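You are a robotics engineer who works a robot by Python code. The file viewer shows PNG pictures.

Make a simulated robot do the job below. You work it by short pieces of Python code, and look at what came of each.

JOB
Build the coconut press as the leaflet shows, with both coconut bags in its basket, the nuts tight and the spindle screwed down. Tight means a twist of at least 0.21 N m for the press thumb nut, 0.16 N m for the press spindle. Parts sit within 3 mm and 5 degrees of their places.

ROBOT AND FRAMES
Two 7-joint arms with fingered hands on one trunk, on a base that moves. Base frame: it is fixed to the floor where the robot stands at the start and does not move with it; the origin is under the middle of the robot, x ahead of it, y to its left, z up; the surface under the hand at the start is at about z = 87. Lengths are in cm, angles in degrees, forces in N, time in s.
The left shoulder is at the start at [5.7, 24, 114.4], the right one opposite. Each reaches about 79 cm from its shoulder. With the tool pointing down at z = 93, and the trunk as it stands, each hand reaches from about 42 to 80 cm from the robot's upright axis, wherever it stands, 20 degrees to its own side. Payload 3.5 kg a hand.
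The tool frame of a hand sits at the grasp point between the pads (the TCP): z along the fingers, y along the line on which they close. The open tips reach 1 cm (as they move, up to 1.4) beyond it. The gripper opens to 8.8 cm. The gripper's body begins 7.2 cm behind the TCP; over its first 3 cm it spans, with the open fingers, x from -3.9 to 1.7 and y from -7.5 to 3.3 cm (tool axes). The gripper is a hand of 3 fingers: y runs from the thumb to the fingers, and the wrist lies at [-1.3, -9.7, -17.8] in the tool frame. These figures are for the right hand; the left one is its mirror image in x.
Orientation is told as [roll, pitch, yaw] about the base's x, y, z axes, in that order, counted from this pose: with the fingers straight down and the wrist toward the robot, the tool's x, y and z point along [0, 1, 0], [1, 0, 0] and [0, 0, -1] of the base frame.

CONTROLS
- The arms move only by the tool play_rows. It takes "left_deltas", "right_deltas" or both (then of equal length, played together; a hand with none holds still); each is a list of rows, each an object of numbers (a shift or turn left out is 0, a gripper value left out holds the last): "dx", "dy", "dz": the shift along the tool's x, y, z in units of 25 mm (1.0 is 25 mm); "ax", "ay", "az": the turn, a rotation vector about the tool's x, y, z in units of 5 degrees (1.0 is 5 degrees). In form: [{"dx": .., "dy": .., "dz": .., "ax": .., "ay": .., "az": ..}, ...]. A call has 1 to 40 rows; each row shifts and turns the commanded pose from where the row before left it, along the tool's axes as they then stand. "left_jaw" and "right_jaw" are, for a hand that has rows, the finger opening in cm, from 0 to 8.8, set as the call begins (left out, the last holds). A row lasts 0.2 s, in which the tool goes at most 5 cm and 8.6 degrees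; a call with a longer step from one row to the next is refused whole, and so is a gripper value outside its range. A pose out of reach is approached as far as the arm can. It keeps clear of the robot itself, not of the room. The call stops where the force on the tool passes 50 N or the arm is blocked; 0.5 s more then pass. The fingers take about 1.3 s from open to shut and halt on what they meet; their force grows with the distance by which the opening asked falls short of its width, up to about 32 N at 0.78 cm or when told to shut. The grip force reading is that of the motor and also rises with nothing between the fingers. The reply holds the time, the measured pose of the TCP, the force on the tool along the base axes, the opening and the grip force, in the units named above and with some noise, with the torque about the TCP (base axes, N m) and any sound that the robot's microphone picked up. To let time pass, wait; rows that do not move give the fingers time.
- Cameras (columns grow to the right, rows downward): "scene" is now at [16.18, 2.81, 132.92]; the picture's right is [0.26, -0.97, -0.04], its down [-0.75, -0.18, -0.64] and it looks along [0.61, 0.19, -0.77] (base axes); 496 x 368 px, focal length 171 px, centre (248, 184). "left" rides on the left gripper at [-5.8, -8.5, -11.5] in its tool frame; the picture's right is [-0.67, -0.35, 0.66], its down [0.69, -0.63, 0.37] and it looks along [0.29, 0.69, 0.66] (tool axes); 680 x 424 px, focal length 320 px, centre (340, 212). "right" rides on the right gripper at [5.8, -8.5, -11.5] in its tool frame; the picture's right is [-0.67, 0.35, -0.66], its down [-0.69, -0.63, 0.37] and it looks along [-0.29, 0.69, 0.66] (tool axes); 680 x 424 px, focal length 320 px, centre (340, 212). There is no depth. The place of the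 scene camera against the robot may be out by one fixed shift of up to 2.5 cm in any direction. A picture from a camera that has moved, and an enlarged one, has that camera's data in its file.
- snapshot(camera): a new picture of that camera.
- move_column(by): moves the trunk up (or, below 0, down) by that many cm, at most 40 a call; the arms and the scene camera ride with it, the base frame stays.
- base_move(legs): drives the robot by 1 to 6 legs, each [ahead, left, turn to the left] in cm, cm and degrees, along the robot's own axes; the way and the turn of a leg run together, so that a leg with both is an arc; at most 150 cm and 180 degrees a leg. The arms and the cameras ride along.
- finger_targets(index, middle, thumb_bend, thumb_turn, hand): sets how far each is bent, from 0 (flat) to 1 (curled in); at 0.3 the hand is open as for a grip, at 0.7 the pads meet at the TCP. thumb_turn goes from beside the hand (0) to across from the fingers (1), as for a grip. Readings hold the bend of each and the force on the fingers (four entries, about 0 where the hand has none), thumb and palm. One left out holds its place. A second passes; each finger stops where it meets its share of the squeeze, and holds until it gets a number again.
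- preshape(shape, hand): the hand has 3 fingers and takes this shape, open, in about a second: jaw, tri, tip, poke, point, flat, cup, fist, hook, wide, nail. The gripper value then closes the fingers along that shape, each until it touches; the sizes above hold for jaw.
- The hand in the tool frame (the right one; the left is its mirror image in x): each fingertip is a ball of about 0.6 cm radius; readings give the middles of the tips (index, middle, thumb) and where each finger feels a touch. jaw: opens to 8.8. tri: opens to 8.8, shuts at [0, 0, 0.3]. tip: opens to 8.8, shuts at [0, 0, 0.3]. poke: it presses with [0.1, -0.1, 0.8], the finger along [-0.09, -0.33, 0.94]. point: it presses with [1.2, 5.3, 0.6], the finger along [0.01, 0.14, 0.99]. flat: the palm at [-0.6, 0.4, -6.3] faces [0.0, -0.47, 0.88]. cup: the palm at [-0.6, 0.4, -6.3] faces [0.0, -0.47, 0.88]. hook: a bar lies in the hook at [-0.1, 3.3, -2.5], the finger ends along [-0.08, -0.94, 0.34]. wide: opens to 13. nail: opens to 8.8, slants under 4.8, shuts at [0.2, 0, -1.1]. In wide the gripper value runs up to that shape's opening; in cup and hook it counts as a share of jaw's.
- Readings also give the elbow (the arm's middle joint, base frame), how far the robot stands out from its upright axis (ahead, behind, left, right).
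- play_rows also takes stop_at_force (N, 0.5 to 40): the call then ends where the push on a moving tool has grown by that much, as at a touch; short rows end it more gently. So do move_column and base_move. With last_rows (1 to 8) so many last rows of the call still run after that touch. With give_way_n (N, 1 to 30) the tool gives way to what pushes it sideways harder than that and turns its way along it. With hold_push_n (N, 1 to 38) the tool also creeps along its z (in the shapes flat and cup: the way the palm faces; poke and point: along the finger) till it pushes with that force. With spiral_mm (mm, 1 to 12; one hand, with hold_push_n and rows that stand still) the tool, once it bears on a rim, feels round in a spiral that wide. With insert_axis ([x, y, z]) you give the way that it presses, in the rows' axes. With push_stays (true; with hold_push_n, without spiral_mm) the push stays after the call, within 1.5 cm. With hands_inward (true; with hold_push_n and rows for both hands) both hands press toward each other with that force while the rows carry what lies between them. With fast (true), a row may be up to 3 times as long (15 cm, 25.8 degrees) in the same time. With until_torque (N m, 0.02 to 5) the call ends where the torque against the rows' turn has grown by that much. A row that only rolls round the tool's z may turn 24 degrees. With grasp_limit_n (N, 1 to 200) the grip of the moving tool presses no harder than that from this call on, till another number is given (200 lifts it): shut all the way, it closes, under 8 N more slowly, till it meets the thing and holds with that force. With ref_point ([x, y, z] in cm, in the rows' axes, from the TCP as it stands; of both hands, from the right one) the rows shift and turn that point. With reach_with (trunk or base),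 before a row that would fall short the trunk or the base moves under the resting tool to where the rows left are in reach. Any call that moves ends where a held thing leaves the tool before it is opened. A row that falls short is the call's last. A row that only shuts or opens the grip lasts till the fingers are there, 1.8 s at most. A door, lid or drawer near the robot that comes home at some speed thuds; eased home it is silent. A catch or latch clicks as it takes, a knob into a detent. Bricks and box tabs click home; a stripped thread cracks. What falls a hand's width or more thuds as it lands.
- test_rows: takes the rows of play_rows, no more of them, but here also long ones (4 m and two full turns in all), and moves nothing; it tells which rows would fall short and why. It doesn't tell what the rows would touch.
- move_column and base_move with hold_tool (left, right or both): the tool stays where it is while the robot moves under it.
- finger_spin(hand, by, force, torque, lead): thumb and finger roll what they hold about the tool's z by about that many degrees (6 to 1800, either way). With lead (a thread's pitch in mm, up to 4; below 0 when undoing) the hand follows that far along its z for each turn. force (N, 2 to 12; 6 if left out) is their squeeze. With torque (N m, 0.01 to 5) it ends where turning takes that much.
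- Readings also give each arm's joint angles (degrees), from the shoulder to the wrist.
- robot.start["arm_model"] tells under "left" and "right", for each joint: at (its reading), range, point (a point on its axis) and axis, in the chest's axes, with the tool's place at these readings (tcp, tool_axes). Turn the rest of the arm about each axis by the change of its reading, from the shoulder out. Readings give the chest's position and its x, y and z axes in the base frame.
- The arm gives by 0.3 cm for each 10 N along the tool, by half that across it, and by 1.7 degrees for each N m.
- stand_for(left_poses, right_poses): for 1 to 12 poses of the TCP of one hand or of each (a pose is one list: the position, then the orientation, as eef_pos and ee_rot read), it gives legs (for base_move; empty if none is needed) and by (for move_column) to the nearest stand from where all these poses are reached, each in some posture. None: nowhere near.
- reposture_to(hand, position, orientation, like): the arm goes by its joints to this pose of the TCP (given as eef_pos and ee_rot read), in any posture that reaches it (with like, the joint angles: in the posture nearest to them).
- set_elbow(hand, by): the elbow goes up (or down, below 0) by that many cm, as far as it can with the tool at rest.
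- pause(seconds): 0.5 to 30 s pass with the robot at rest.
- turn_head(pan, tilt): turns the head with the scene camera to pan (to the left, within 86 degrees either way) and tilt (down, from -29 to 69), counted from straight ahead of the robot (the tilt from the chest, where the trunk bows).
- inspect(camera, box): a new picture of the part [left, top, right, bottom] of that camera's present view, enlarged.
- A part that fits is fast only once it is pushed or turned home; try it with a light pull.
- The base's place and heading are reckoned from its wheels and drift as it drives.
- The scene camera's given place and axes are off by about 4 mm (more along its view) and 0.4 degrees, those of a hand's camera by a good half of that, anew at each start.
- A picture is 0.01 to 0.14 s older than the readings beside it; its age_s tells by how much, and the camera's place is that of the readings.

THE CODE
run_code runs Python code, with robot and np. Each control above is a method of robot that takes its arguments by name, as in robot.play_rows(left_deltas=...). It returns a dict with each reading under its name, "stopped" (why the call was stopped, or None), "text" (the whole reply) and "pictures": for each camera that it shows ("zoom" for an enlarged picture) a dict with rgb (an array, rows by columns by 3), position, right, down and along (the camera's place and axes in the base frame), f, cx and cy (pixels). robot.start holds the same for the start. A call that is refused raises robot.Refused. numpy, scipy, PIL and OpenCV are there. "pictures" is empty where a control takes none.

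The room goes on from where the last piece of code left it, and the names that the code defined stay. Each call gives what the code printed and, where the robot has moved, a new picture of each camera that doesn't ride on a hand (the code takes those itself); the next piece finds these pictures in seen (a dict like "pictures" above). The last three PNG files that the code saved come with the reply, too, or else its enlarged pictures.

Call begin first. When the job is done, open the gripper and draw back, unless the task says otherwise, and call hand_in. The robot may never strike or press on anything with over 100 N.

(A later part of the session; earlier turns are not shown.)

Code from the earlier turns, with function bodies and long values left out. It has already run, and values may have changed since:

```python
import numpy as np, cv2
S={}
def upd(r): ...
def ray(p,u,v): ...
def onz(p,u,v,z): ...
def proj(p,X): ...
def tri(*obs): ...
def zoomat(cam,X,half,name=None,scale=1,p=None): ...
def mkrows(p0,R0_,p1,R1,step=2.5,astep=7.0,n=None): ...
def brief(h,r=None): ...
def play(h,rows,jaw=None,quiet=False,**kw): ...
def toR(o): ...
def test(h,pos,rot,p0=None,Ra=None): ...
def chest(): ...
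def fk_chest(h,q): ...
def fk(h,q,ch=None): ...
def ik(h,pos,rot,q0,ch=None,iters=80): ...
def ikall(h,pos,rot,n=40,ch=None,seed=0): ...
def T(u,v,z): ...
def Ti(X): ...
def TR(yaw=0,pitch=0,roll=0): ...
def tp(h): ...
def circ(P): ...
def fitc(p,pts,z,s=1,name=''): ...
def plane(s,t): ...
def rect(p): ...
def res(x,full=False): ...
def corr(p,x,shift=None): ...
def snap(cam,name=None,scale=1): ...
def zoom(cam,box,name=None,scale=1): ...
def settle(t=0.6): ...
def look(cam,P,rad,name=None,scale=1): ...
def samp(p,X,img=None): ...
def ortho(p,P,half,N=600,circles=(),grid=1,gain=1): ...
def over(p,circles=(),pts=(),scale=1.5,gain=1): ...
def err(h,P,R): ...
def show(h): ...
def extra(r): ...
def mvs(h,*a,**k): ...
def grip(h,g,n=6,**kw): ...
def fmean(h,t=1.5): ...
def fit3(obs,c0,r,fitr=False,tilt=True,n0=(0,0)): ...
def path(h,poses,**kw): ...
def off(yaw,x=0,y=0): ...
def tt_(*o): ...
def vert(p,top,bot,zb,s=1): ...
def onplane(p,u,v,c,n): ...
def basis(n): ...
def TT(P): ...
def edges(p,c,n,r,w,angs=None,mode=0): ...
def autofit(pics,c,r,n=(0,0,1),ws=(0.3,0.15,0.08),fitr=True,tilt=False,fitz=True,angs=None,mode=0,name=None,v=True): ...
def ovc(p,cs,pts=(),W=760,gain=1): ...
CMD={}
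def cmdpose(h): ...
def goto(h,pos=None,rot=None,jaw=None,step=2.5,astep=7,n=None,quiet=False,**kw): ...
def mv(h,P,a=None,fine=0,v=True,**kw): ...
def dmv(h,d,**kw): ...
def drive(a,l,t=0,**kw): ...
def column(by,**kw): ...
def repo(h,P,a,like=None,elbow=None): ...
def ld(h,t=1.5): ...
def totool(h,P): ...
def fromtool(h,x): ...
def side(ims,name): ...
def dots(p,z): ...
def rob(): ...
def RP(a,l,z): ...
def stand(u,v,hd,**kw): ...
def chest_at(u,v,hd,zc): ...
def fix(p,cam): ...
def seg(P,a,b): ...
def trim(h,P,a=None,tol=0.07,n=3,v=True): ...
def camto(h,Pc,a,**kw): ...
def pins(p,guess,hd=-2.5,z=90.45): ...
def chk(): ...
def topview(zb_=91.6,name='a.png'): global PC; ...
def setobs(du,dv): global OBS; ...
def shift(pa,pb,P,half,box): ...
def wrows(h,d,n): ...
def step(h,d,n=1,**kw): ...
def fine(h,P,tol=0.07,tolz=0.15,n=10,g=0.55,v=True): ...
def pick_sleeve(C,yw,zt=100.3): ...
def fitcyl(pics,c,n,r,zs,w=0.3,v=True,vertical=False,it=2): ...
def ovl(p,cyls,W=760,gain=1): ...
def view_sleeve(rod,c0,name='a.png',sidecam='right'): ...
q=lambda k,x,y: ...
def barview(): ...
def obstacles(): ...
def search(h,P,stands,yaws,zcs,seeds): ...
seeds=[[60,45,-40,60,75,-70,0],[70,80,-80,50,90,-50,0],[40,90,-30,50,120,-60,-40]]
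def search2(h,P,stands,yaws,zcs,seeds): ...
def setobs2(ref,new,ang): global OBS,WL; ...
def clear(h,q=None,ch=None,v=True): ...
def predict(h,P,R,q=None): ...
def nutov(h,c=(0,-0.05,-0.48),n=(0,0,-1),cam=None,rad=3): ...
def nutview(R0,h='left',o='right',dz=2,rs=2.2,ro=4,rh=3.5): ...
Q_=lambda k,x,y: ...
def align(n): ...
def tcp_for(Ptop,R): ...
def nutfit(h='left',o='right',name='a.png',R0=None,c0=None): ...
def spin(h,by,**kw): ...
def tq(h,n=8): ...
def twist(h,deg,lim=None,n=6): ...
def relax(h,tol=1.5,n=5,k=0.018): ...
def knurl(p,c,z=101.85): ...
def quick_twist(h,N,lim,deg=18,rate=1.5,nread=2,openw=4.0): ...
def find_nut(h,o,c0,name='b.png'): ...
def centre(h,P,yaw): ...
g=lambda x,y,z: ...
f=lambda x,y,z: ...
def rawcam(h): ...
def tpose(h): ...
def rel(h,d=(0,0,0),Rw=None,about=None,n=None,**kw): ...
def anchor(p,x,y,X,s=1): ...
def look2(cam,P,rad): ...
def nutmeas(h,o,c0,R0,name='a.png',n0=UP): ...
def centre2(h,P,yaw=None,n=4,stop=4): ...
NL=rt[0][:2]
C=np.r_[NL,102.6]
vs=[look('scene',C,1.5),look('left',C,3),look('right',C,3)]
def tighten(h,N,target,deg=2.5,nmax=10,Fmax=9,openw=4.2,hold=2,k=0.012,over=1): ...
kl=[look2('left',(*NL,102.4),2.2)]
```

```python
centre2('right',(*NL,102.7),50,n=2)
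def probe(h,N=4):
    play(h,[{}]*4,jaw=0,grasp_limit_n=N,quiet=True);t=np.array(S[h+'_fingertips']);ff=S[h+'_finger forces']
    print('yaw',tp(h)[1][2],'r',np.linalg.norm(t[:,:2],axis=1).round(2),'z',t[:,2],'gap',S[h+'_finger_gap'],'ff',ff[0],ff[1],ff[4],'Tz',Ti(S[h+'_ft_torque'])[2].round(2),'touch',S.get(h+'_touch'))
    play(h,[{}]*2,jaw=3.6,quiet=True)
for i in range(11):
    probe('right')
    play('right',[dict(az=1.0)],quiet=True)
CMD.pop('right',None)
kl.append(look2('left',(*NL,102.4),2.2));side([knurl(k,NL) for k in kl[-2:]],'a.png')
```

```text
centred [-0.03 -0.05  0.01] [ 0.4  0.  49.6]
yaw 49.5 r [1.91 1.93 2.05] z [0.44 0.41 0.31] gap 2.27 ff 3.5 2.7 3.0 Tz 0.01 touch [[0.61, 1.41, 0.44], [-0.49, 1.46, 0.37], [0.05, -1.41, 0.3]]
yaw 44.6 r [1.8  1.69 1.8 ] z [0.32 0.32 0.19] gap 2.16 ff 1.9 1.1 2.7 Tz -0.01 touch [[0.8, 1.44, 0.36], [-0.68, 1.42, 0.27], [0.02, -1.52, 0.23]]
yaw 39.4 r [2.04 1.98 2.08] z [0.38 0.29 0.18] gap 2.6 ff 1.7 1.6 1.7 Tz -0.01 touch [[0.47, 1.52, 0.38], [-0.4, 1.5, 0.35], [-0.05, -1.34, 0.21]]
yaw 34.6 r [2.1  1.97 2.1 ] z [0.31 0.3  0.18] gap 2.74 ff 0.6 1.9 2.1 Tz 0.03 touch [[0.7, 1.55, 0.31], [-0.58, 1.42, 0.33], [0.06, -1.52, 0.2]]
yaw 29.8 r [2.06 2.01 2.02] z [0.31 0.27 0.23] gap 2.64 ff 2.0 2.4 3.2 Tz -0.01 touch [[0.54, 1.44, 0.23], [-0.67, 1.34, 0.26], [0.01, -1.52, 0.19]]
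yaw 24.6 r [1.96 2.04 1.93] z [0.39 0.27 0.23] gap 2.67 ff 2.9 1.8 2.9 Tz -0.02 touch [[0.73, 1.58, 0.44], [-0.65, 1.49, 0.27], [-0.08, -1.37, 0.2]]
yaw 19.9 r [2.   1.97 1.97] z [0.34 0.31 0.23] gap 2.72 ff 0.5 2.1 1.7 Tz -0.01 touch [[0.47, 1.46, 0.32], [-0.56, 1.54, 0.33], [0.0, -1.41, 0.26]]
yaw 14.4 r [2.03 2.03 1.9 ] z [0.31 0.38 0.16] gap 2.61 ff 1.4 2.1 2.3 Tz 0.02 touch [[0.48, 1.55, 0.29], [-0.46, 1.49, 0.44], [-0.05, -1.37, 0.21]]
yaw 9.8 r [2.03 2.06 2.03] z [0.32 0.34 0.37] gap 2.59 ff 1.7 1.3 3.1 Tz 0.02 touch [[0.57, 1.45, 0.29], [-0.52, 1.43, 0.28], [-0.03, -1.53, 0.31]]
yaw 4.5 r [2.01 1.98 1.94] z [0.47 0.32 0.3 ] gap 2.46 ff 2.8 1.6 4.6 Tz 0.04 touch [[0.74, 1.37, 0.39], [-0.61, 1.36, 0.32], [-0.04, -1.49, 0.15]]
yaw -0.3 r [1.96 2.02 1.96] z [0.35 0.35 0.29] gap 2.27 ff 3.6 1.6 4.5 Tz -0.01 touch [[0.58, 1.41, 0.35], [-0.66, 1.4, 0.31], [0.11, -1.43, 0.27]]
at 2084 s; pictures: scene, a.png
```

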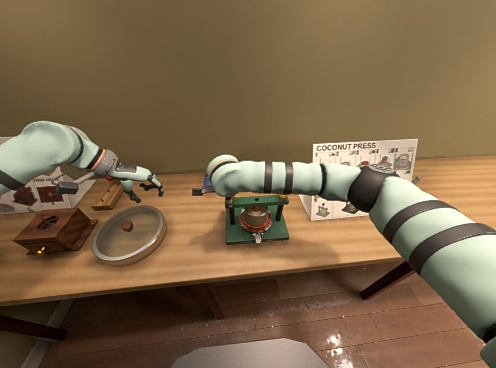

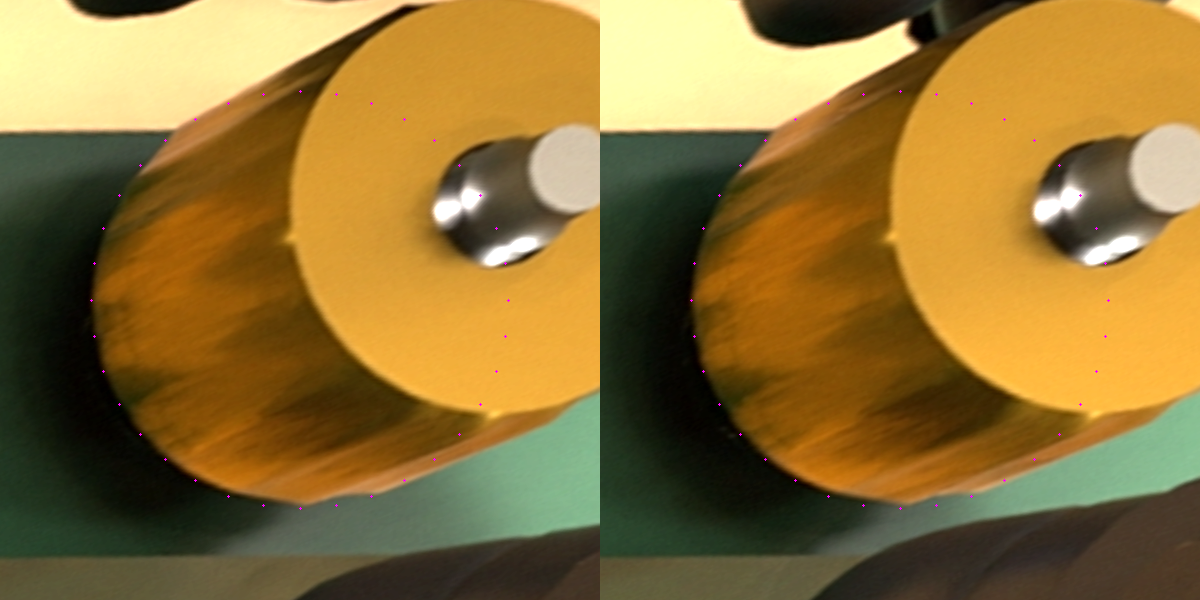

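```python
def ramp(h,Ns=(4,8,12,16)):
    for i,N in enumerate(Ns):
        play(h,[{}]*(4 if i==0 else 2),jaw=0,grasp_limit_n=N,quiet=True);t=np.array(S[h+'_fingertips']);ff=S[h+'_finger forces']
        print(' ramp',N,'r',np.linalg.norm(t[:,:2],axis=1).round(2),'gap',S[h+'_finger_gap'],'ff',ff[0],ff[1],ff[4],'Tz',Ti(S[h+'_ft_torque'])[2].round(2),'F',Ti(S[h+'_ft_force']).round(1))
centre2('right',(*NL,102.68),35,n=3)
kl=[look2('left',(*NL,102.4),2.2)]
ramp('right')
tighten('right',17,0.29,deg=2.0,nmax=13,over=2,openw=3.7)
kl.append(look2('left',(*NL,102.4),2.2));side([knurl(k,NL) for k in kl[-2:]],'a.png')
```

```text
centred [ 0.1  -0.03  0.02] [ 0.1 -0.1 35.1]
 ramp 4 r [2.01 2.05 1.87] gap 2.48 ff 2.3 1.5 2.8 Tz -0.01 F [ 1.6  0.2 -0.4]
 ramp 8 r [2.04 1.95 1.86] gap 2.45 ff 3.8 2.8 6.3 Tz 0.05 F [0.9 0.4 0.2]
 ramp 12 r [2.02 1.95 1.84] gap 2.37 ff 5.9 4.8 10.0 Tz -0.01 F [1.1 0.2 1.5]
 ramp 16 r [1.99 1.85 1.84] gap 2.3 ff 8.1 7.7 14.7 Tz -0.01 F [ 1.4 -0.4  0.7]
grip t 2096.5 yaw 35.1 Tz 0.03 F [ 1.5 -0.3  0.3] ff 8.7 8.3 15.4 tips [0.81, 1.8, 0.35] [-0.01, -1.87, 0.22]
step t 2097.0 yaw 33.2 Tz 0.03 F [ 0.1 -0.9  0.1] ff 8.4 7.9 16.0 tips [0.81, 1.8, 0.35] [-0.01, -1.87, 0.22]
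step t 2097.4 yaw 31.2 Tz 0.09 F [0.7 0.5 0.4] ff 8.4 8.2 16.4 tips [0.81, 1.8, 0.35] [-0.07, -1.8, 0.19]
step t 2097.8 yaw 29.3 Tz 0.1 F [-0.3 -0.1  0.9] ff 9.1 7.8 17.5 tips [0.82, 1.72, 0.31] [-0.22, -1.75, 0.23]
step t 2098.3 yaw 27.5 Tz 0.12 F [ 1.1 -0.1  1.7] ff 9.1 8.8 17.6 tips [0.82, 1.72, 0.31] [-0.22, -1.75, 0.23]
step t 2098.9 yaw 25.4 Tz 0.21 F [ 0.5 -0.2  1.3] ff 8.6 8.7 18.6 tips [0.82, 1.72, 0.31] [-0.22, -1.75, 0.23]
step t 2099.5 yaw 23.3 Tz 0.15 F [-0.6  2.5  0. ] ff 7.3 8.9 14.5 tips [0.82, 1.72, 0.31] [0.2, -1.74, 0.28]
step t 2100.1 yaw 21.3 Tz 0.2 F [0.1 4.  1. ] ff 8.5 9.5 15.0 tips [0.71, 1.67, 0.28] [0.31, -1.82, 0.25]
step t 2100.8 yaw 19.3 Tz 0.17 F [0.2 4.1 1.5] ff 8.5 10.0 15.5 tips [0.71, 1.67, 0.28] [0.15, -1.86, 0.21]
step t 2101.2 yaw 17.5 Tz 0.18 F [0.4 3.4 1.2] ff 8.3 10.1 14.7 tips [0.71, 1.67, 0.28] [0.15, -1.83, 0.31]
step t 2101.7 yaw 15.5 Tz 0.15 F [-0.2  3.1  1.3] ff 7.8 10.4 15.9 tips [0.79, 1.62, 0.28] [0.0, -1.75, 0.12]
step t 2102.2 yaw 13.4 Tz 0.2 F [0.9 3.9 0.3] ff 7.5 10.8 15.7 tips [0.79, 1.62, 0.28] [-0.14, -1.8, 0.17]
step t 2102.6 yaw 11.8 Tz 0.25 F [-0.8  3.6  1. ] ff 7.0 11.1 16.3 tips [0.79, 1.46, 0.35] [-0.14, -1.8, 0.17]
step t 2103.1 yaw 9.6 Tz 0.23 F [-1.1  0.5 -0.3] ff 7.6 9.0 16.4 tips [0.79, 1.46, 0.35] [-0.14, -1.8, 0.17]
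t=2105.1 right P=[51.3, -2.51, 102.64] rpy=[-0.1, 0.0, 9.2] F=[-0.4, -0.5, -0.1] Tq=[-0.01, 0.0, 0.0] gap=3.74 gf=0.2 ff=[0.0, 0.0, 0.0, 0.0, 0.0, 0.0] q=[75, 28, -70, 93, 70, -93, 102] el=[34.0, -33.0, 121.0]
at 2105 s; pictures: scene, a.png
```

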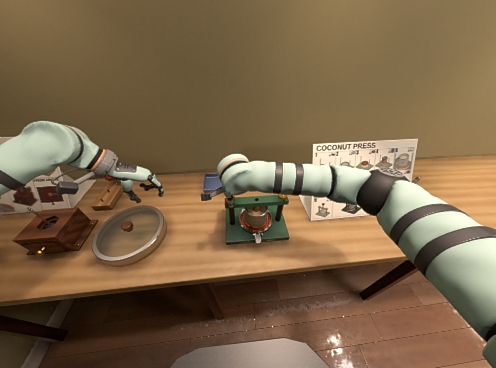

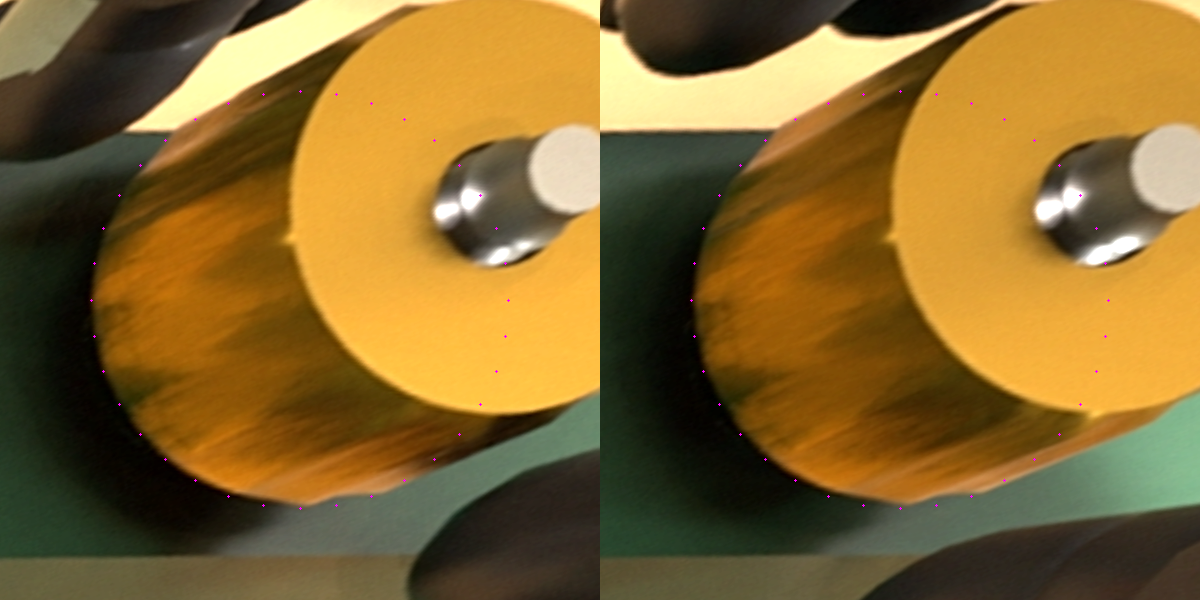

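```python
centre2('right',(*NL,102.68),32,n=3)
kl=[look2('left',(*NL,102.4),2.2)]
ramp('right',(4,8,12,16,20,23))
tighten('right',23,0.285,deg=2.2,nmax=9,over=2,openw=3.7)
kl.append(look2('left',(*NL,102.4),2.2));side([knurl(k,NL) for k in kl[-2:]],'a.png')
```

```text
centred [ 0.03 -0.05 -0.05] [ 0.  -0.2 32. ]
 ramp 4 r [2.02 1.92 2.04] gap 2.5 ff 2.1 2.6 3.6 Tz 0.02 F [0.9 0.3 0.6]
 ramp 8 r [1.93 1.98 1.93] gap 2.37 ff 3.6 4.1 7.2 Tz 0.01 F [-0.1 -0.6 -0.5]
 ramp 12 r [1.93 1.95 1.91] gap 2.29 ff 5.7 6.5 10.9 Tz 0.03 F [0.8 0.  0.7]
 ramp 16 r [2.03 1.91 1.81] gap 2.29 ff 7.4 7.2 14.5 Tz -0.02 F [-0.1  0.3  0.1]
 ramp 20 r [1.94 1.91 1.81] gap 2.2 ff 9.3 10.3 18.9 Tz 0.04 F [-0.3  0.3 -0.5]
 ramp 23 r [1.94 1.91 1.81] gap 2.14 ff 10.8 11.1 21.2 Tz 0.04 F [ 0.7 -0.4  0. ]
grip t 2116.9 yaw 32.0 Tz 0.03 F [ 0.6 -0.9  0.1] ff 11.3 12.4 21.8 tips [0.66, 1.66, 0.31] [-0.18, -1.8, 0.19]
step t 2117.5 yaw 29.9 Tz 0.04 F [ 0.2 -0.3  0.5] ff 11.1 12.0 22.0 tips [0.66, 1.66, 0.31] [-0.22, -1.81, 0.13]
step t 2118.1 yaw 28.1 Tz 0.08 F [ 1.3 -0.5 -0.3] ff 11.2 12.4 21.8 tips [0.8, 1.79, 0.24] [-0.22, -1.81, 0.13]
step t 2118.7 yaw 25.5 Tz 0.16 F [ 0.9  0.7 -0.2] ff 11.5 12.1 22.1 tips [0.8, 1.79, 0.24] [-0.22, -1.81, 0.13]
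step t 2119.3 yaw 23.4 Tz 0.28 F [0.2 0.8 1.2] ff 11.2 12.3 23.6 tips [0.8, 1.79, 0.24] [-0.32, -1.81, 0.18]
step t 2119.8 yaw 21.3 Tz 0.21 F [ 0.5 -2.3  0.8] ff 12.6 10.8 23.9 tips [0.8, 1.79, 0.24] [-0.18, -1.74, 0.13]
step t 2120.3 yaw 19.1 Tz 0.2 F [-1.4 -0.   0.1] ff 11.6 12.0 21.2 tips [0.8, 1.79, 0.24] [0.24, -1.72, 0.24]
step t 2120.7 yaw 17.0 Tz 0.17 F [-1.1  1.2 -0.1] ff 11.7 12.4 21.1 tips [0.8, 1.79, 0.24] [0.16, -1.73, 0.25]
step t 2121.1 yaw 14.8 Tz 0.24 F [-1.3  2.  -0.1] ff 12.2 11.8 21.5 tips [0.8, 1.79, 0.24] [-0.01, -1.81, 0.24]
step t 2121.6 yaw 12.6 Tz 0.24 F [-2.2  2.3  0.6] ff 12.2 12.1 21.9 tips [0.8, 1.79, 0.24] [-0.01, -1.81, 0.24]
t=2123.6 right P=[51.34, -2.88, 102.69] rpy=[0.0, -0.1, 12.3] F=[1.1, 0.6, 0.0] Tq=[0.02, 0.02, -0.01] gap=3.76 gf=0.0 ff=[0.0, 0.0, 0.1, 0.0, 0.0, 0.1] q=[75, 29, -71, 94, 70, -90, 98] el=[33.0, -34.0, 122.0]
at 2124 s; pictures: scene, a.png
```

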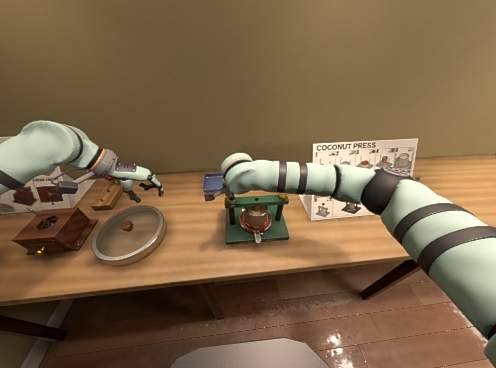

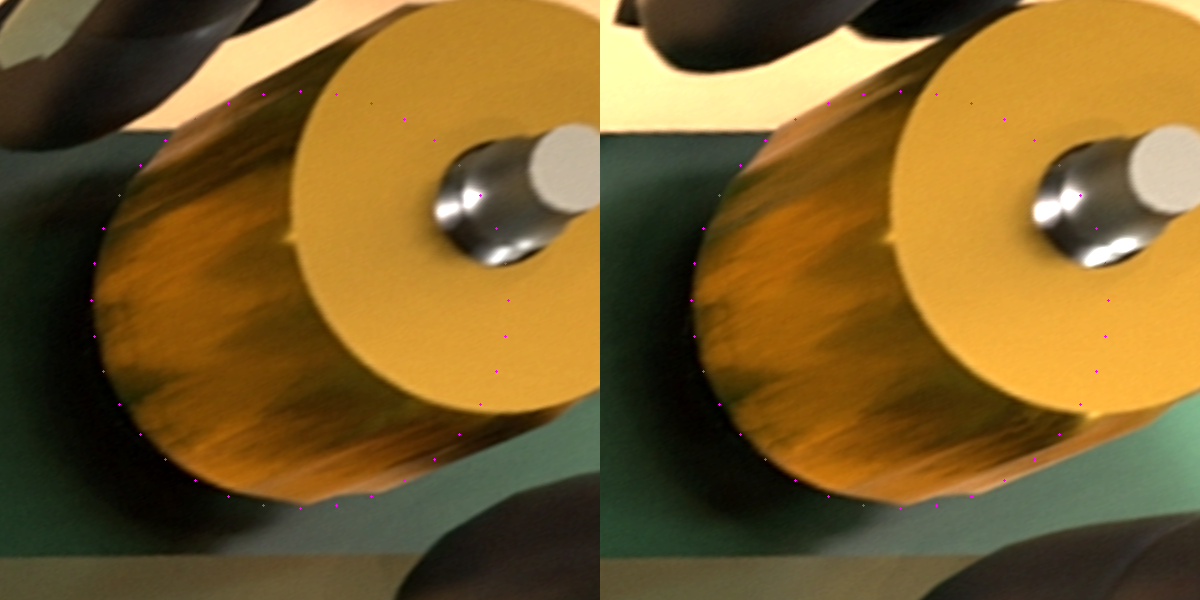

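```python
rel('right',(0,0,7))
mvs('right',(44,-34,116),50)
PC=np.array([51.42,-11.63])
camto('left',(PC[0]-0.3,PC[1],124),(-20,18,0),v=False)
za=look('left',(*PC,97),11)
print('cam',Ti(za['position']).round(2))
side([ortho(za,(*PC,103.15),11,N=780,gain=1.3),ortho(za,(*PC,97.35),7.5,N=780,gain=1.3)],'a.png')
zb=look('scene',(*PC,95),11);zc=look('right',(*PC,95),11);side([ovl(zb,[]),ovl(zc,[],gain=1.3)],'b.png')
```

```text
t=2132.4 right P=[43.97, -33.75, 115.56] rpy=[0.1, -0.4, 49.8] F=[-1.2, -0.5, -0.2] Tq=[0.0, 0.01, -0.01] gap=3.77 gf=0.1 ff=[0.0, 0.1, 0.0, 0.0, 0.0, 0.0] q=[51, 90, -38, 113, 126, -69, 5] el=[14.0, -57.0, 130.0]
cam [ 50.67 -11.98 124.24]
at 2136 s; pictures: scene, a.png, b.png
```

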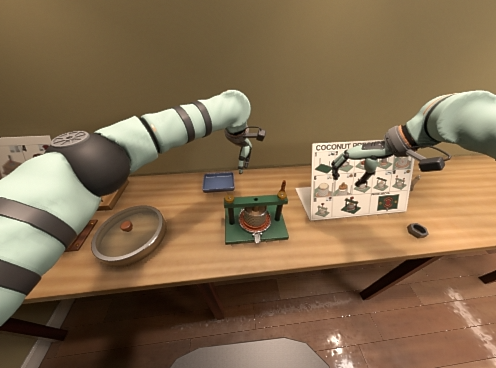

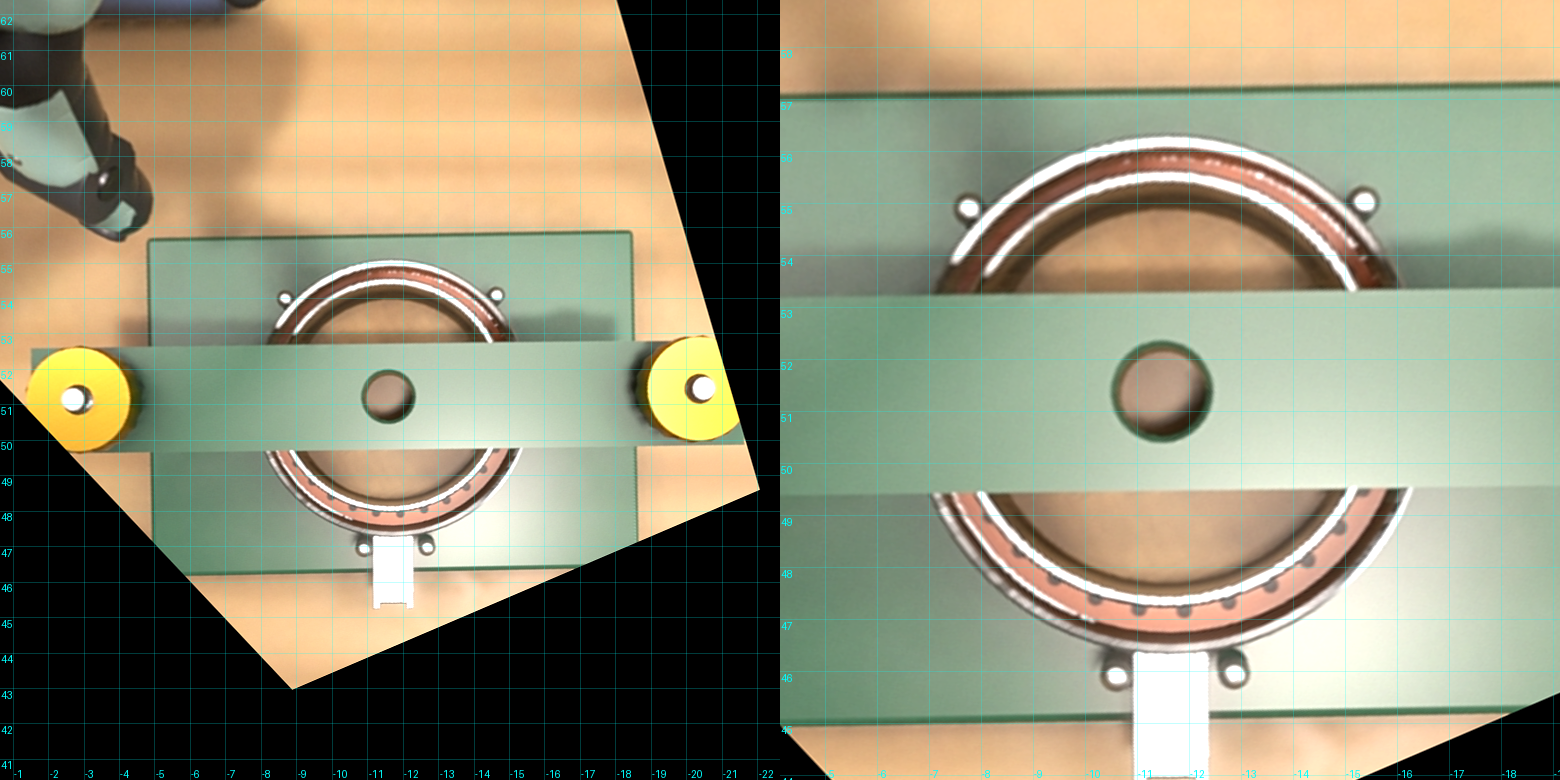

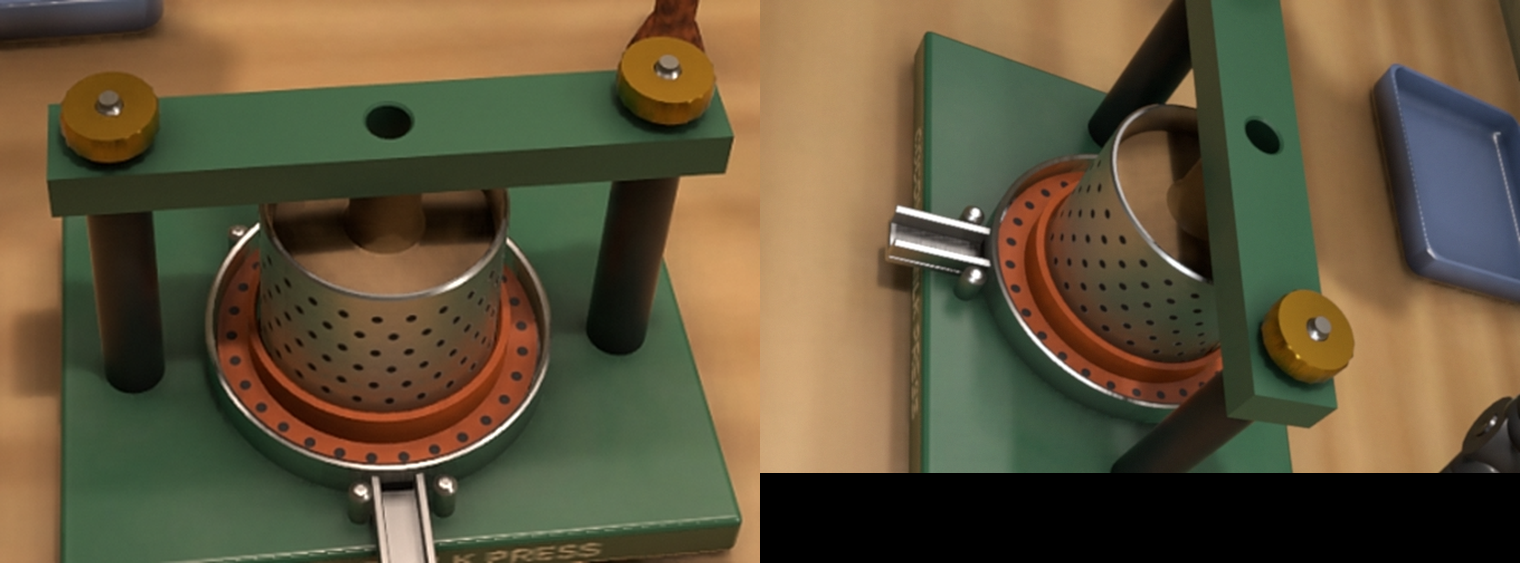

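```python
mvs('left',(46,6,124),-20)
mvs('right',(45,-24,122),25)
OBS={'lid':np.array([[50,30,93.]])};WL=(np.array([86.0,51.0]),np.array([1,0.02]))
r2=search2('right',(78.0,51.3,93.9),[(9,v,hd) for v in (36,42,48) for hd in (15,25,35)],(25,40),(126,),seeds)
for x in r2[:10]: print(x[1:7])
stand(0,40,0)
upd(robot.turn_head(pan=35,tilt=30));settle(0.6)
p=snap('scene','a.png',3)
```

```text
t=2139.1 left P=[46.05, 5.8, 123.91] rpy=[-0.3, -0.1, -20.1] F=[-0.2, 0.1, -0.8] Tq=[-0.03, -0.01, 0.01] gap=4.21 gf=0.0 ff=[0.1, 0.1, 0.1, 0.0, 0.0, 0.0] q=[97, 64, -66, 115, 107, -88, 81] el=[26.0, 37.0, 137.0]
t=2141.0 right P=[44.85, -24.0, 121.9] rpy=[0.0, -0.1, 24.7] F=[-0.4, 0.3, 0.0] Tq=[0.02, -0.03, -0.03] gap=3.77 gf=0.0 ff=[0.1, 0.0, 0.1, 0.1, 0.1, 0.0] q=[78, 77, -50, 121, 108, -87, 66] el=[22.0, -53.0, 133.0]
(65, (9, 48, 35), 126, 25, [65, 65, -82, 79, 68, -47, 72], [55.0, 24.0, 123.0])
(66, (9, 48, 35), 126, 40, [63, 66, -81, 76, 80, -37, 41], [55.0, 23.0, 123.0])
(66, (9, 42, 35), 126, 40, [67, 57, -81, 69, 80, -41, 44], [56.0, 22.0, 122.0])
(65, (9, 42, 35), 126, 25, [68, 55, -82, 71, 69, -51, 73], [56.0, 23.0, 122.0])
(55, (9, 36, 35), 126, 40, [70, 46, -80, 57, 81, -44, 43], [55.0, 22.0, 121.0])
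(59, (9, 48, 25), 126, 40, [69, 48, -78, 61, 88, -41, 29], [52.0, 25.0, 121.0])
(57, (9, 36, 35), 126, 25, [71, 44, -82, 59, 72, -52, 71], [55.0, 23.0, 121.0])
(63, (9, 48, 25), 126, 25, [70, 48, -81, 65, 73, -48, 60], [52.0, 25.0, 121.0])
(52, (9, 42, 25), 126, 25, [73, 37, -80, 54, 75, -50, 59], [52.0, 25.0, 121.0])
(48, (9, 42, 25), 126, 40, [71, 38, -78, 50, 88, -43, 29], [52.0, 24.0, 120.0])
robot (array([-0.14404389, 40.16967328]), 0.10000000000000142) stop None
at 2147 s; pictures: scene, a.png
```

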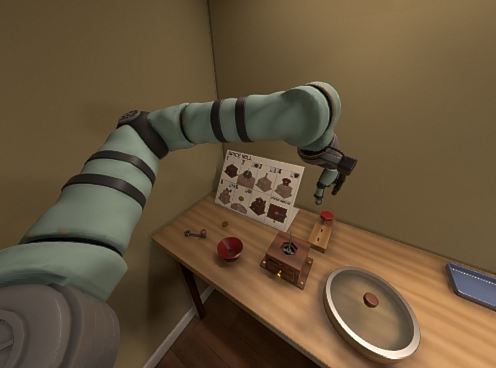

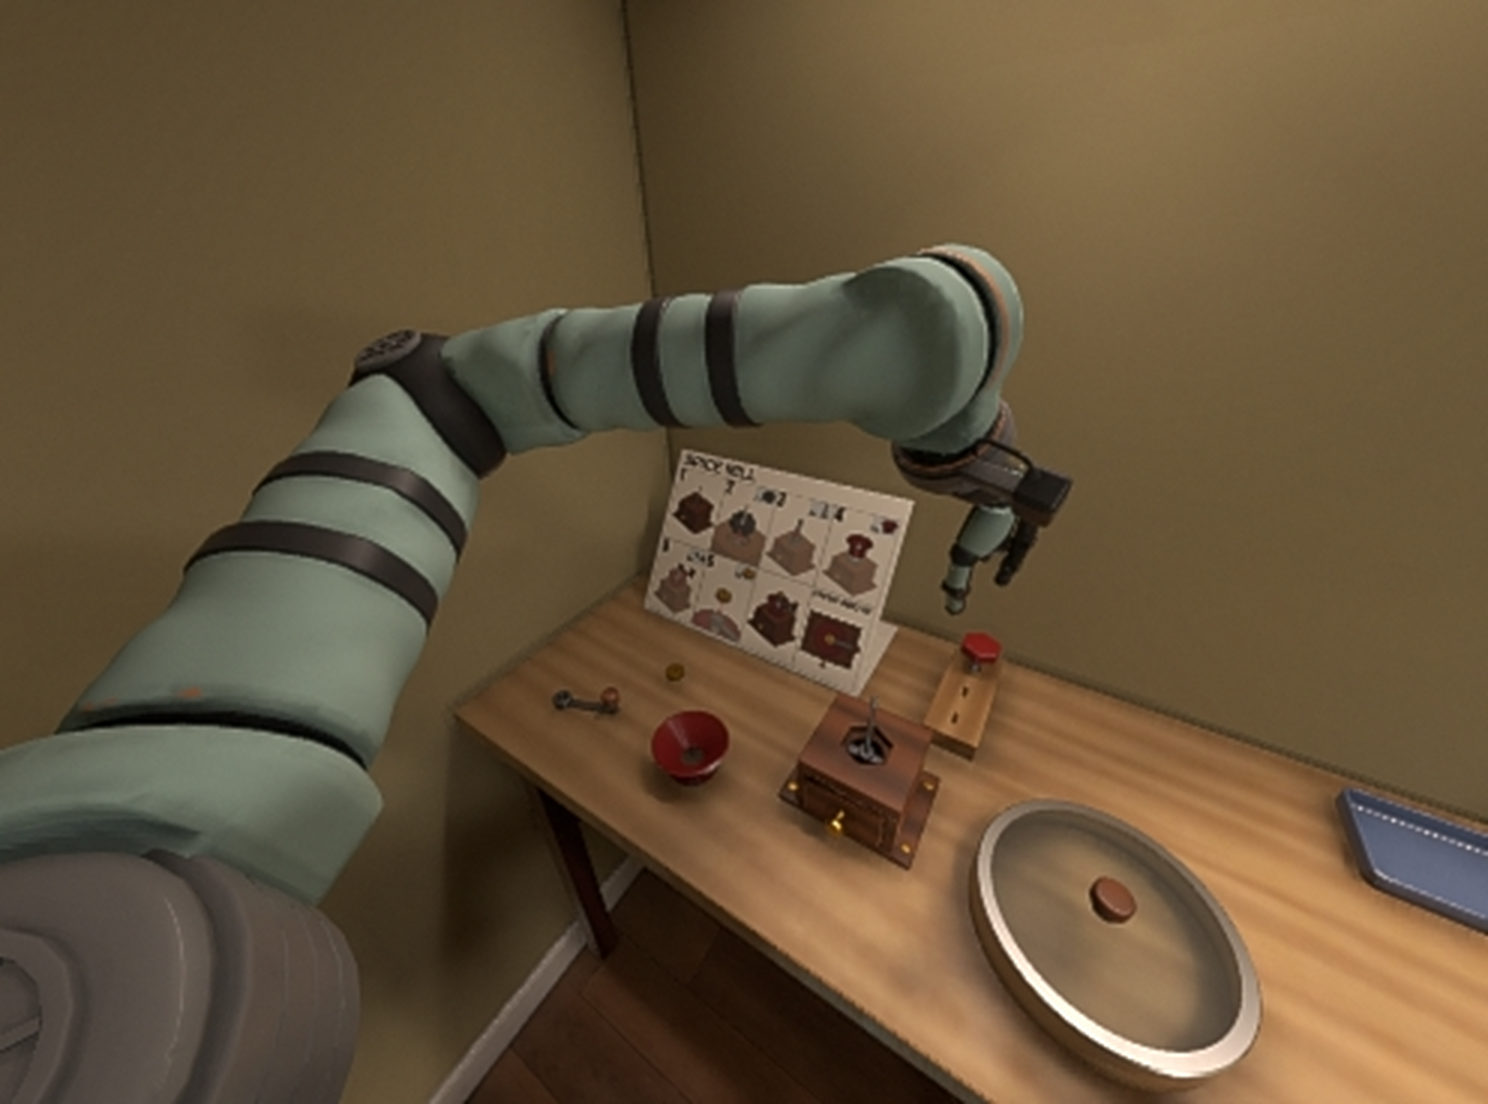

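```python
g=lambda x,y,z:Ti(onz(p,x/3,y/3,z)).round(1)
print('floor line',g(470,1100,0),g(590,945,0),'table corner',g(455,712,87),'knob',g(981,645,94.5),'leaflet TR',g(914,499,113),'BR',g(860,695,87),'back edge',g(1050,675,87),g(1300,765,87))
stand(9,41,32)
upd(robot.turn_head(pan=-20,tilt=38));settle(0.6)
K=g(981,645,94.5)[:2]
mvs('right',(70,48,116),40,step=1.5)
mvs('right',(*K,104),35,step=1.0);clear('right')
zs=look('scene',(*K,93),3.5);zh=look('right',(*K,93),4.5)
side([ovl(zs,[],gain=1.4),ovl(zh,[],gain=1.4),ortho(zs,(*K,94.5),4,N=600,grid=1,gain=1.4),ortho(zh,(*K,94.5),4,N=600,grid=1,gain=1.4)],'a.png')
```

```text
floor line [  2.8 111.9   0. ] [ 34.3 112.5   0. ] table corner [ 29.3 113.3  87. ] knob [77.  51.9 94.5] leaflet TR [ 80.6  66.  113. ] BR [65.2 64.9 87. ] back edge [85.2 42.1 87. ] [85.3 13.4 87. ]
robot (array([ 8.98203944, 41.09032693]), 32.4) stop None
t=2156.3 right P=[70.0, 48.01, 116.06] rpy=[-0.2, 0.1, 40.0] F=[0.5, -0.2, 0.2] Tq=[-0.02, 0.02, -0.03] gap=3.77 gf=0.1 ff=[0.1, 0.1, 0.0, 0.0, 0.0, 0.1] q=[72, 71, -54, 100, 95, -83, 63] el=[54.0, 14.0, 129.0]
t=2160.3 right P=[76.96, 52.14, 104.05] rpy=[-0.2, 0.1, 35.2] F=[-0.5, -0.8, 0.0] Tq=[-0.01, -0.01, 0.02] gap=3.77 gf=0.1 ff=[0.1, 0.0, 0.0, 0.0, 0.0, 0.0] q=[66, 54, -57, 76, 78, -69, 55] el=[55.0, 21.0, 122.0]
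   clear [(4.6, 'hand', 'wall'), (7.6, 'wrist', 'wall'), (11.5, 'fore', 'wall'), (12.9, 'camarm', 'wall')]
at 2160 s; pictures: scene, a.png
```

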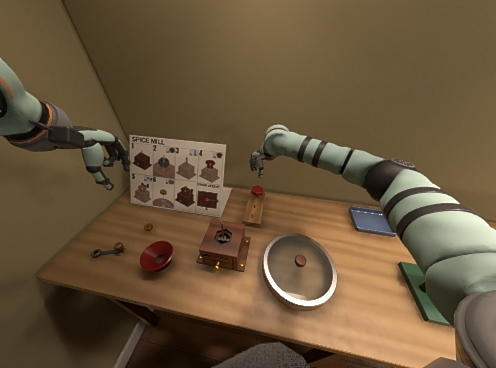

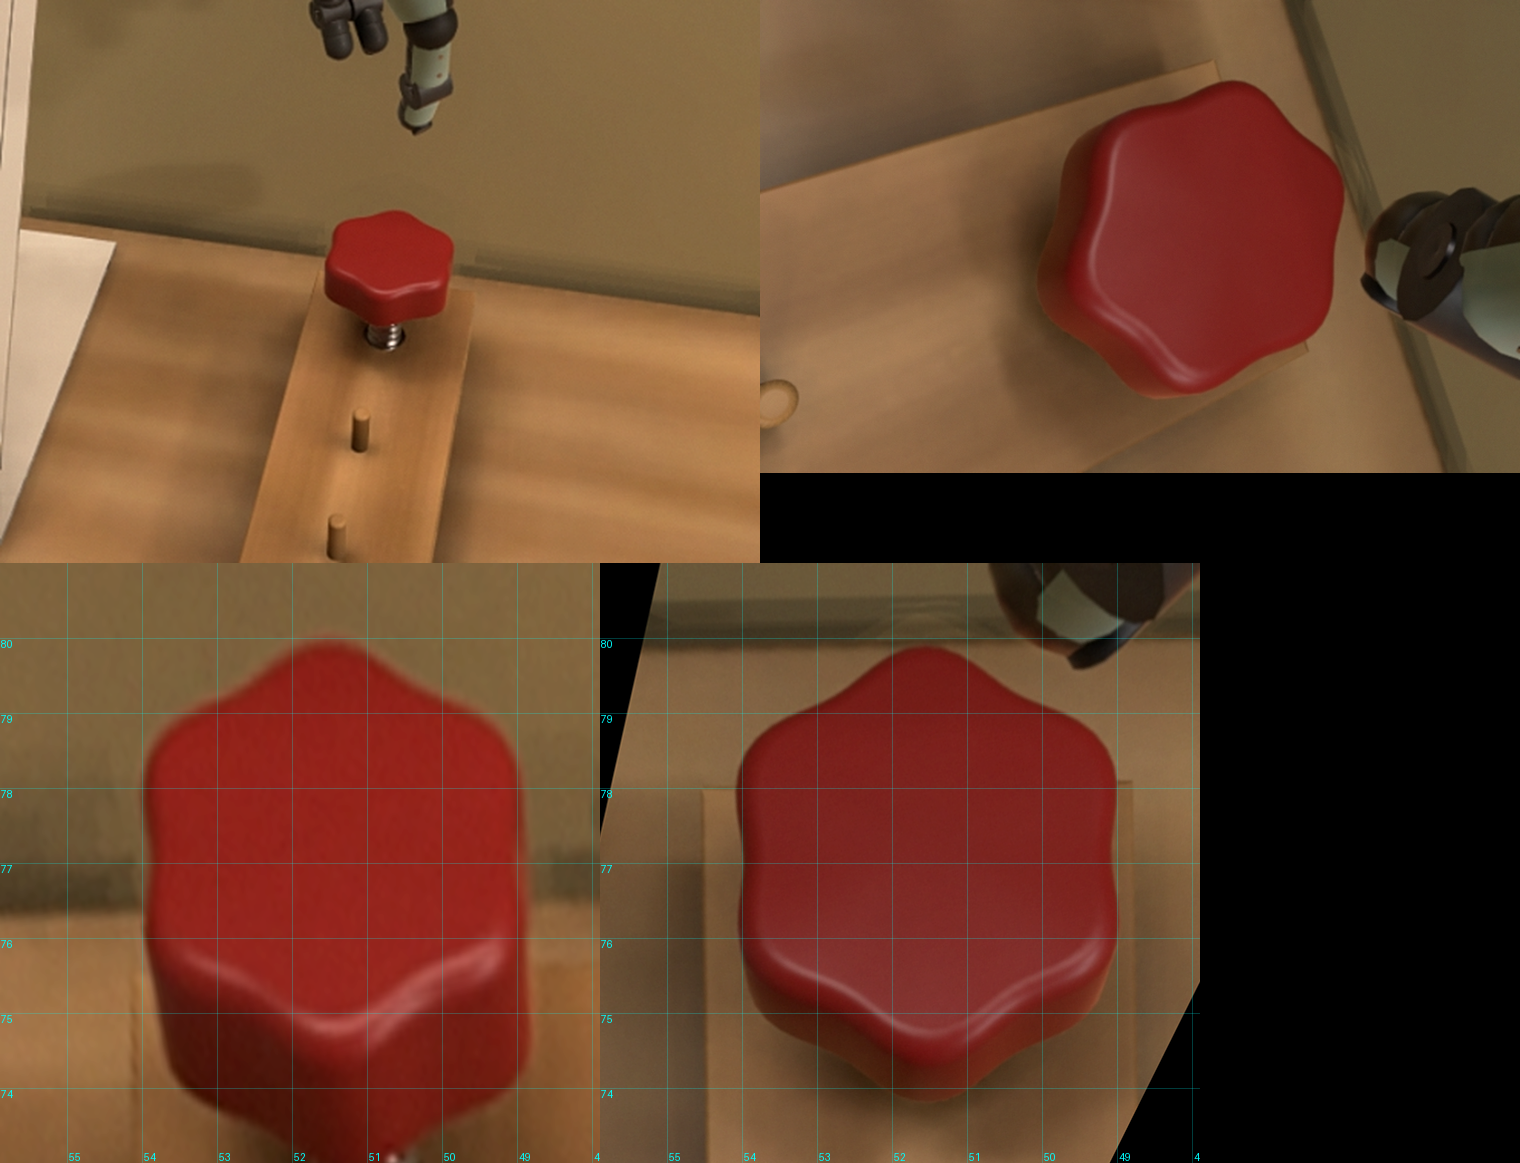

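```python
K=np.array([77.15,51.52])
grip('right',6.5,n=5)
mvs('right',(*K,97),30,step=0.8,stop_at_force=4)
centre2('right',(*K,96.6),30,n=2)
centre2('right',(*K,94.0),30,n=2,stop=3)
print(S['right_finger forces'])
ramp('right',(4,8,12))
ld('right',0.5);print(S['right_fingertips'])
zs=look('scene',(*K,93),3.5);zh=look('right',(*K,93),4.5)
side([ovl(zs,[],gain=1.4),ovl(zh,[],gain=1.4)],'a.png')
```

```text
t=2161.8 right P=[76.95, 52.15, 104.06] rpy=[-0.2, 0.1, 35.3] F=[0.4, -0.3, -0.3] Tq=[-0.01, 0.03, 0.0] gap=6.29 gf=0.1 ff=[0.0, 0.0, 0.0, 0.1, 0.0, 0.0] q=[66, 54, -57, 76, 78, -69, 55] el=[55.0, 21.0, 122.0]
   tips [[0.76, 3.85, 0.3], [-0.66, 3.78, 0.29], [-0.16, -3.95, 0.18]]
t=2165.5 right P=[77.14, 51.65, 97.1] rpy=[-0.2, 0.2, 30.4] F=[-0.7, -0.2, 0.5] Tq=[0.01, -0.0, 0.01] gap=6.29 gf=0.2 ff=[0.1, 0.0, 0.0, 0.1, 0.1, 0.0] q=[60, 50, -59, 72, 68, -63, 60] el=[54.0, 22.0, 119.0]
centred [ 0.02  0.01 -0.04] [ 0.3  0.1 29.9]
centred [-0.06 -0.04  0.08] [ 0.1 -0.2 29.7]
[0.0, 0.0, 0.1, 0.0, 0.1, 0.1]
 ramp 4 r [3.05 3.11 3.22] gap 5.07 ff 1.9 1.7 3.9 Tz -0.03 F [-1.  -0.5  0.7]
 ramp 8 r [3.07 3.11 3.24] gap 4.89 ff 3.7 3.4 7.1 Tz 0.01 F [ 0.  -1.3  1. ]
 ramp 12 r [2.92 3.11 3.24] gap 4.79 ff 5.8 5.3 11.1 Tz 0.01 F [-0.2  0.7  0.6]
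meanF [ 0.17 -0.02  0.61] Tq [-0.02  0.02  0.02] ff [5.6, 5.5, 0.0, 0.0, 11.1, 0.0] touch [[0.74, 2.61, 0.43], [-0.7, 2.72, 0.4], [0.02, -2.74, 0.35]]
[[0.8, 2.81, 0.26], [-0.79, 3.15, 0.37], [0.02, -3.24, 0.3]]
at 2177 s; pictures: scene, a.png
```

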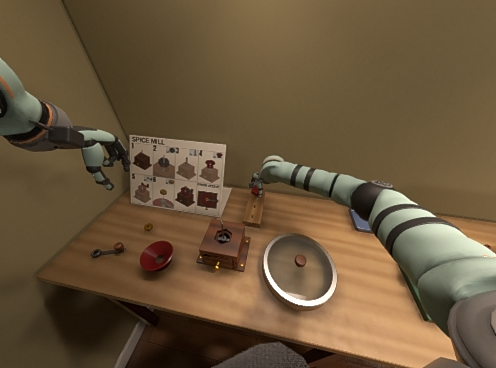

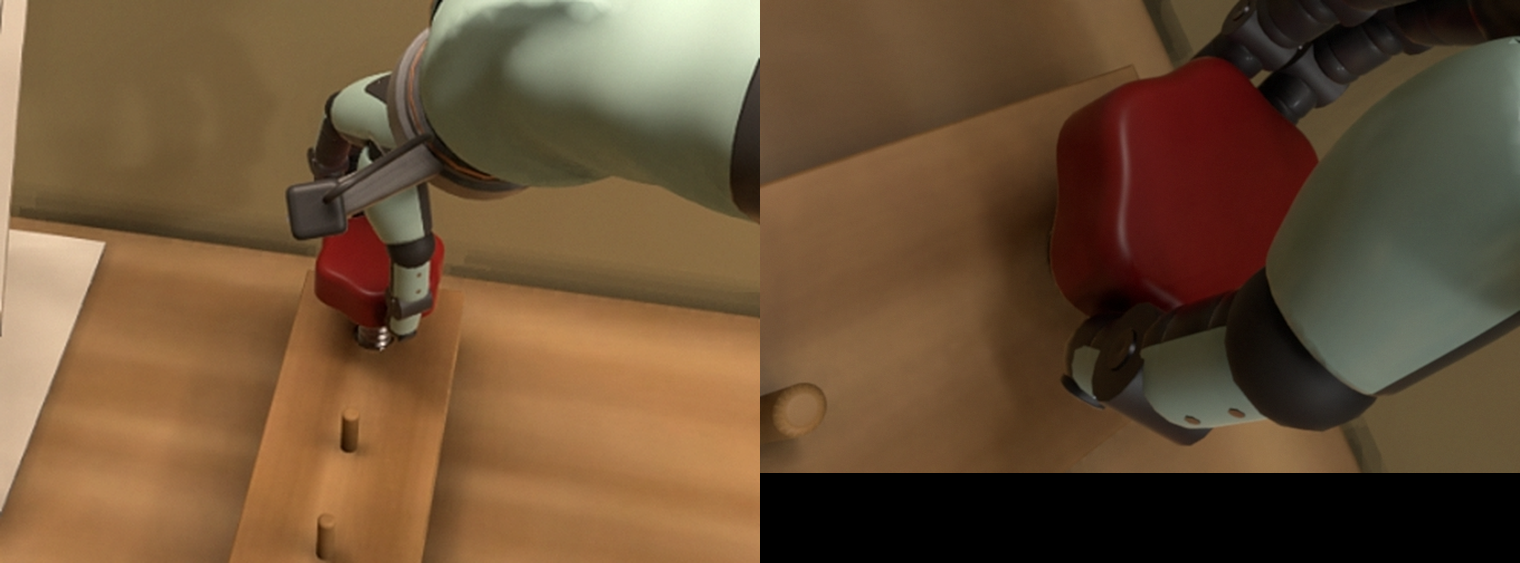

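```python
r=rel('right',(0,0,4.5),n=18,stop_at_force=6);ld('right',1)
zs=look('scene',(*K,95),4);
if not r['stopped']:
    rel('right',(-4,-2,12),n=16);ld('right',1)
P=tpose('right');z2=look('scene',P-np.array([0,0,2]),4)
side([ovl(zs,[],gain=1.4),ovl(z2,[],gain=1.4)],'a.png');show('right')
```

```text
meanF [-0.2  -0.16 -1.22] Tq [-0.01 -0.03 -0.01] ff [5.6, 5.3, 0.0, 0.0, 11.1, 0.1] touch [[0.66, 2.49, 0.41], [-0.65, 2.71, 0.45], [-0.02, -2.69, 0.24]]
meanF [ 0.03 -0.11 -1.12] Tq [-0.02 -0.    0.02] ff [5.6, 5.9, 0.0, 0.0, 11.5, 0.1] touch [[0.7, 2.57, 0.4], [-0.71, 2.73, 0.38], [-0.05, -2.62, 0.26]]
t=2187.7 right P=[73.02, 49.59, 110.5] rpy=[-0.3, -0.1, 29.9] F=[-0.1, 0.0, -1.0] Tq=[-0.02, -0.0, 0.02] gap=4.64 gf=12.0 ff=[5.6, 5.9, 0.0, 0.0, 11.5, 0.1] q=[68, 63, -56, 93, 83, -82, 72] el=[54.0, 17.0, 126.0]
at 2188 s; pictures: scene, a.png
```

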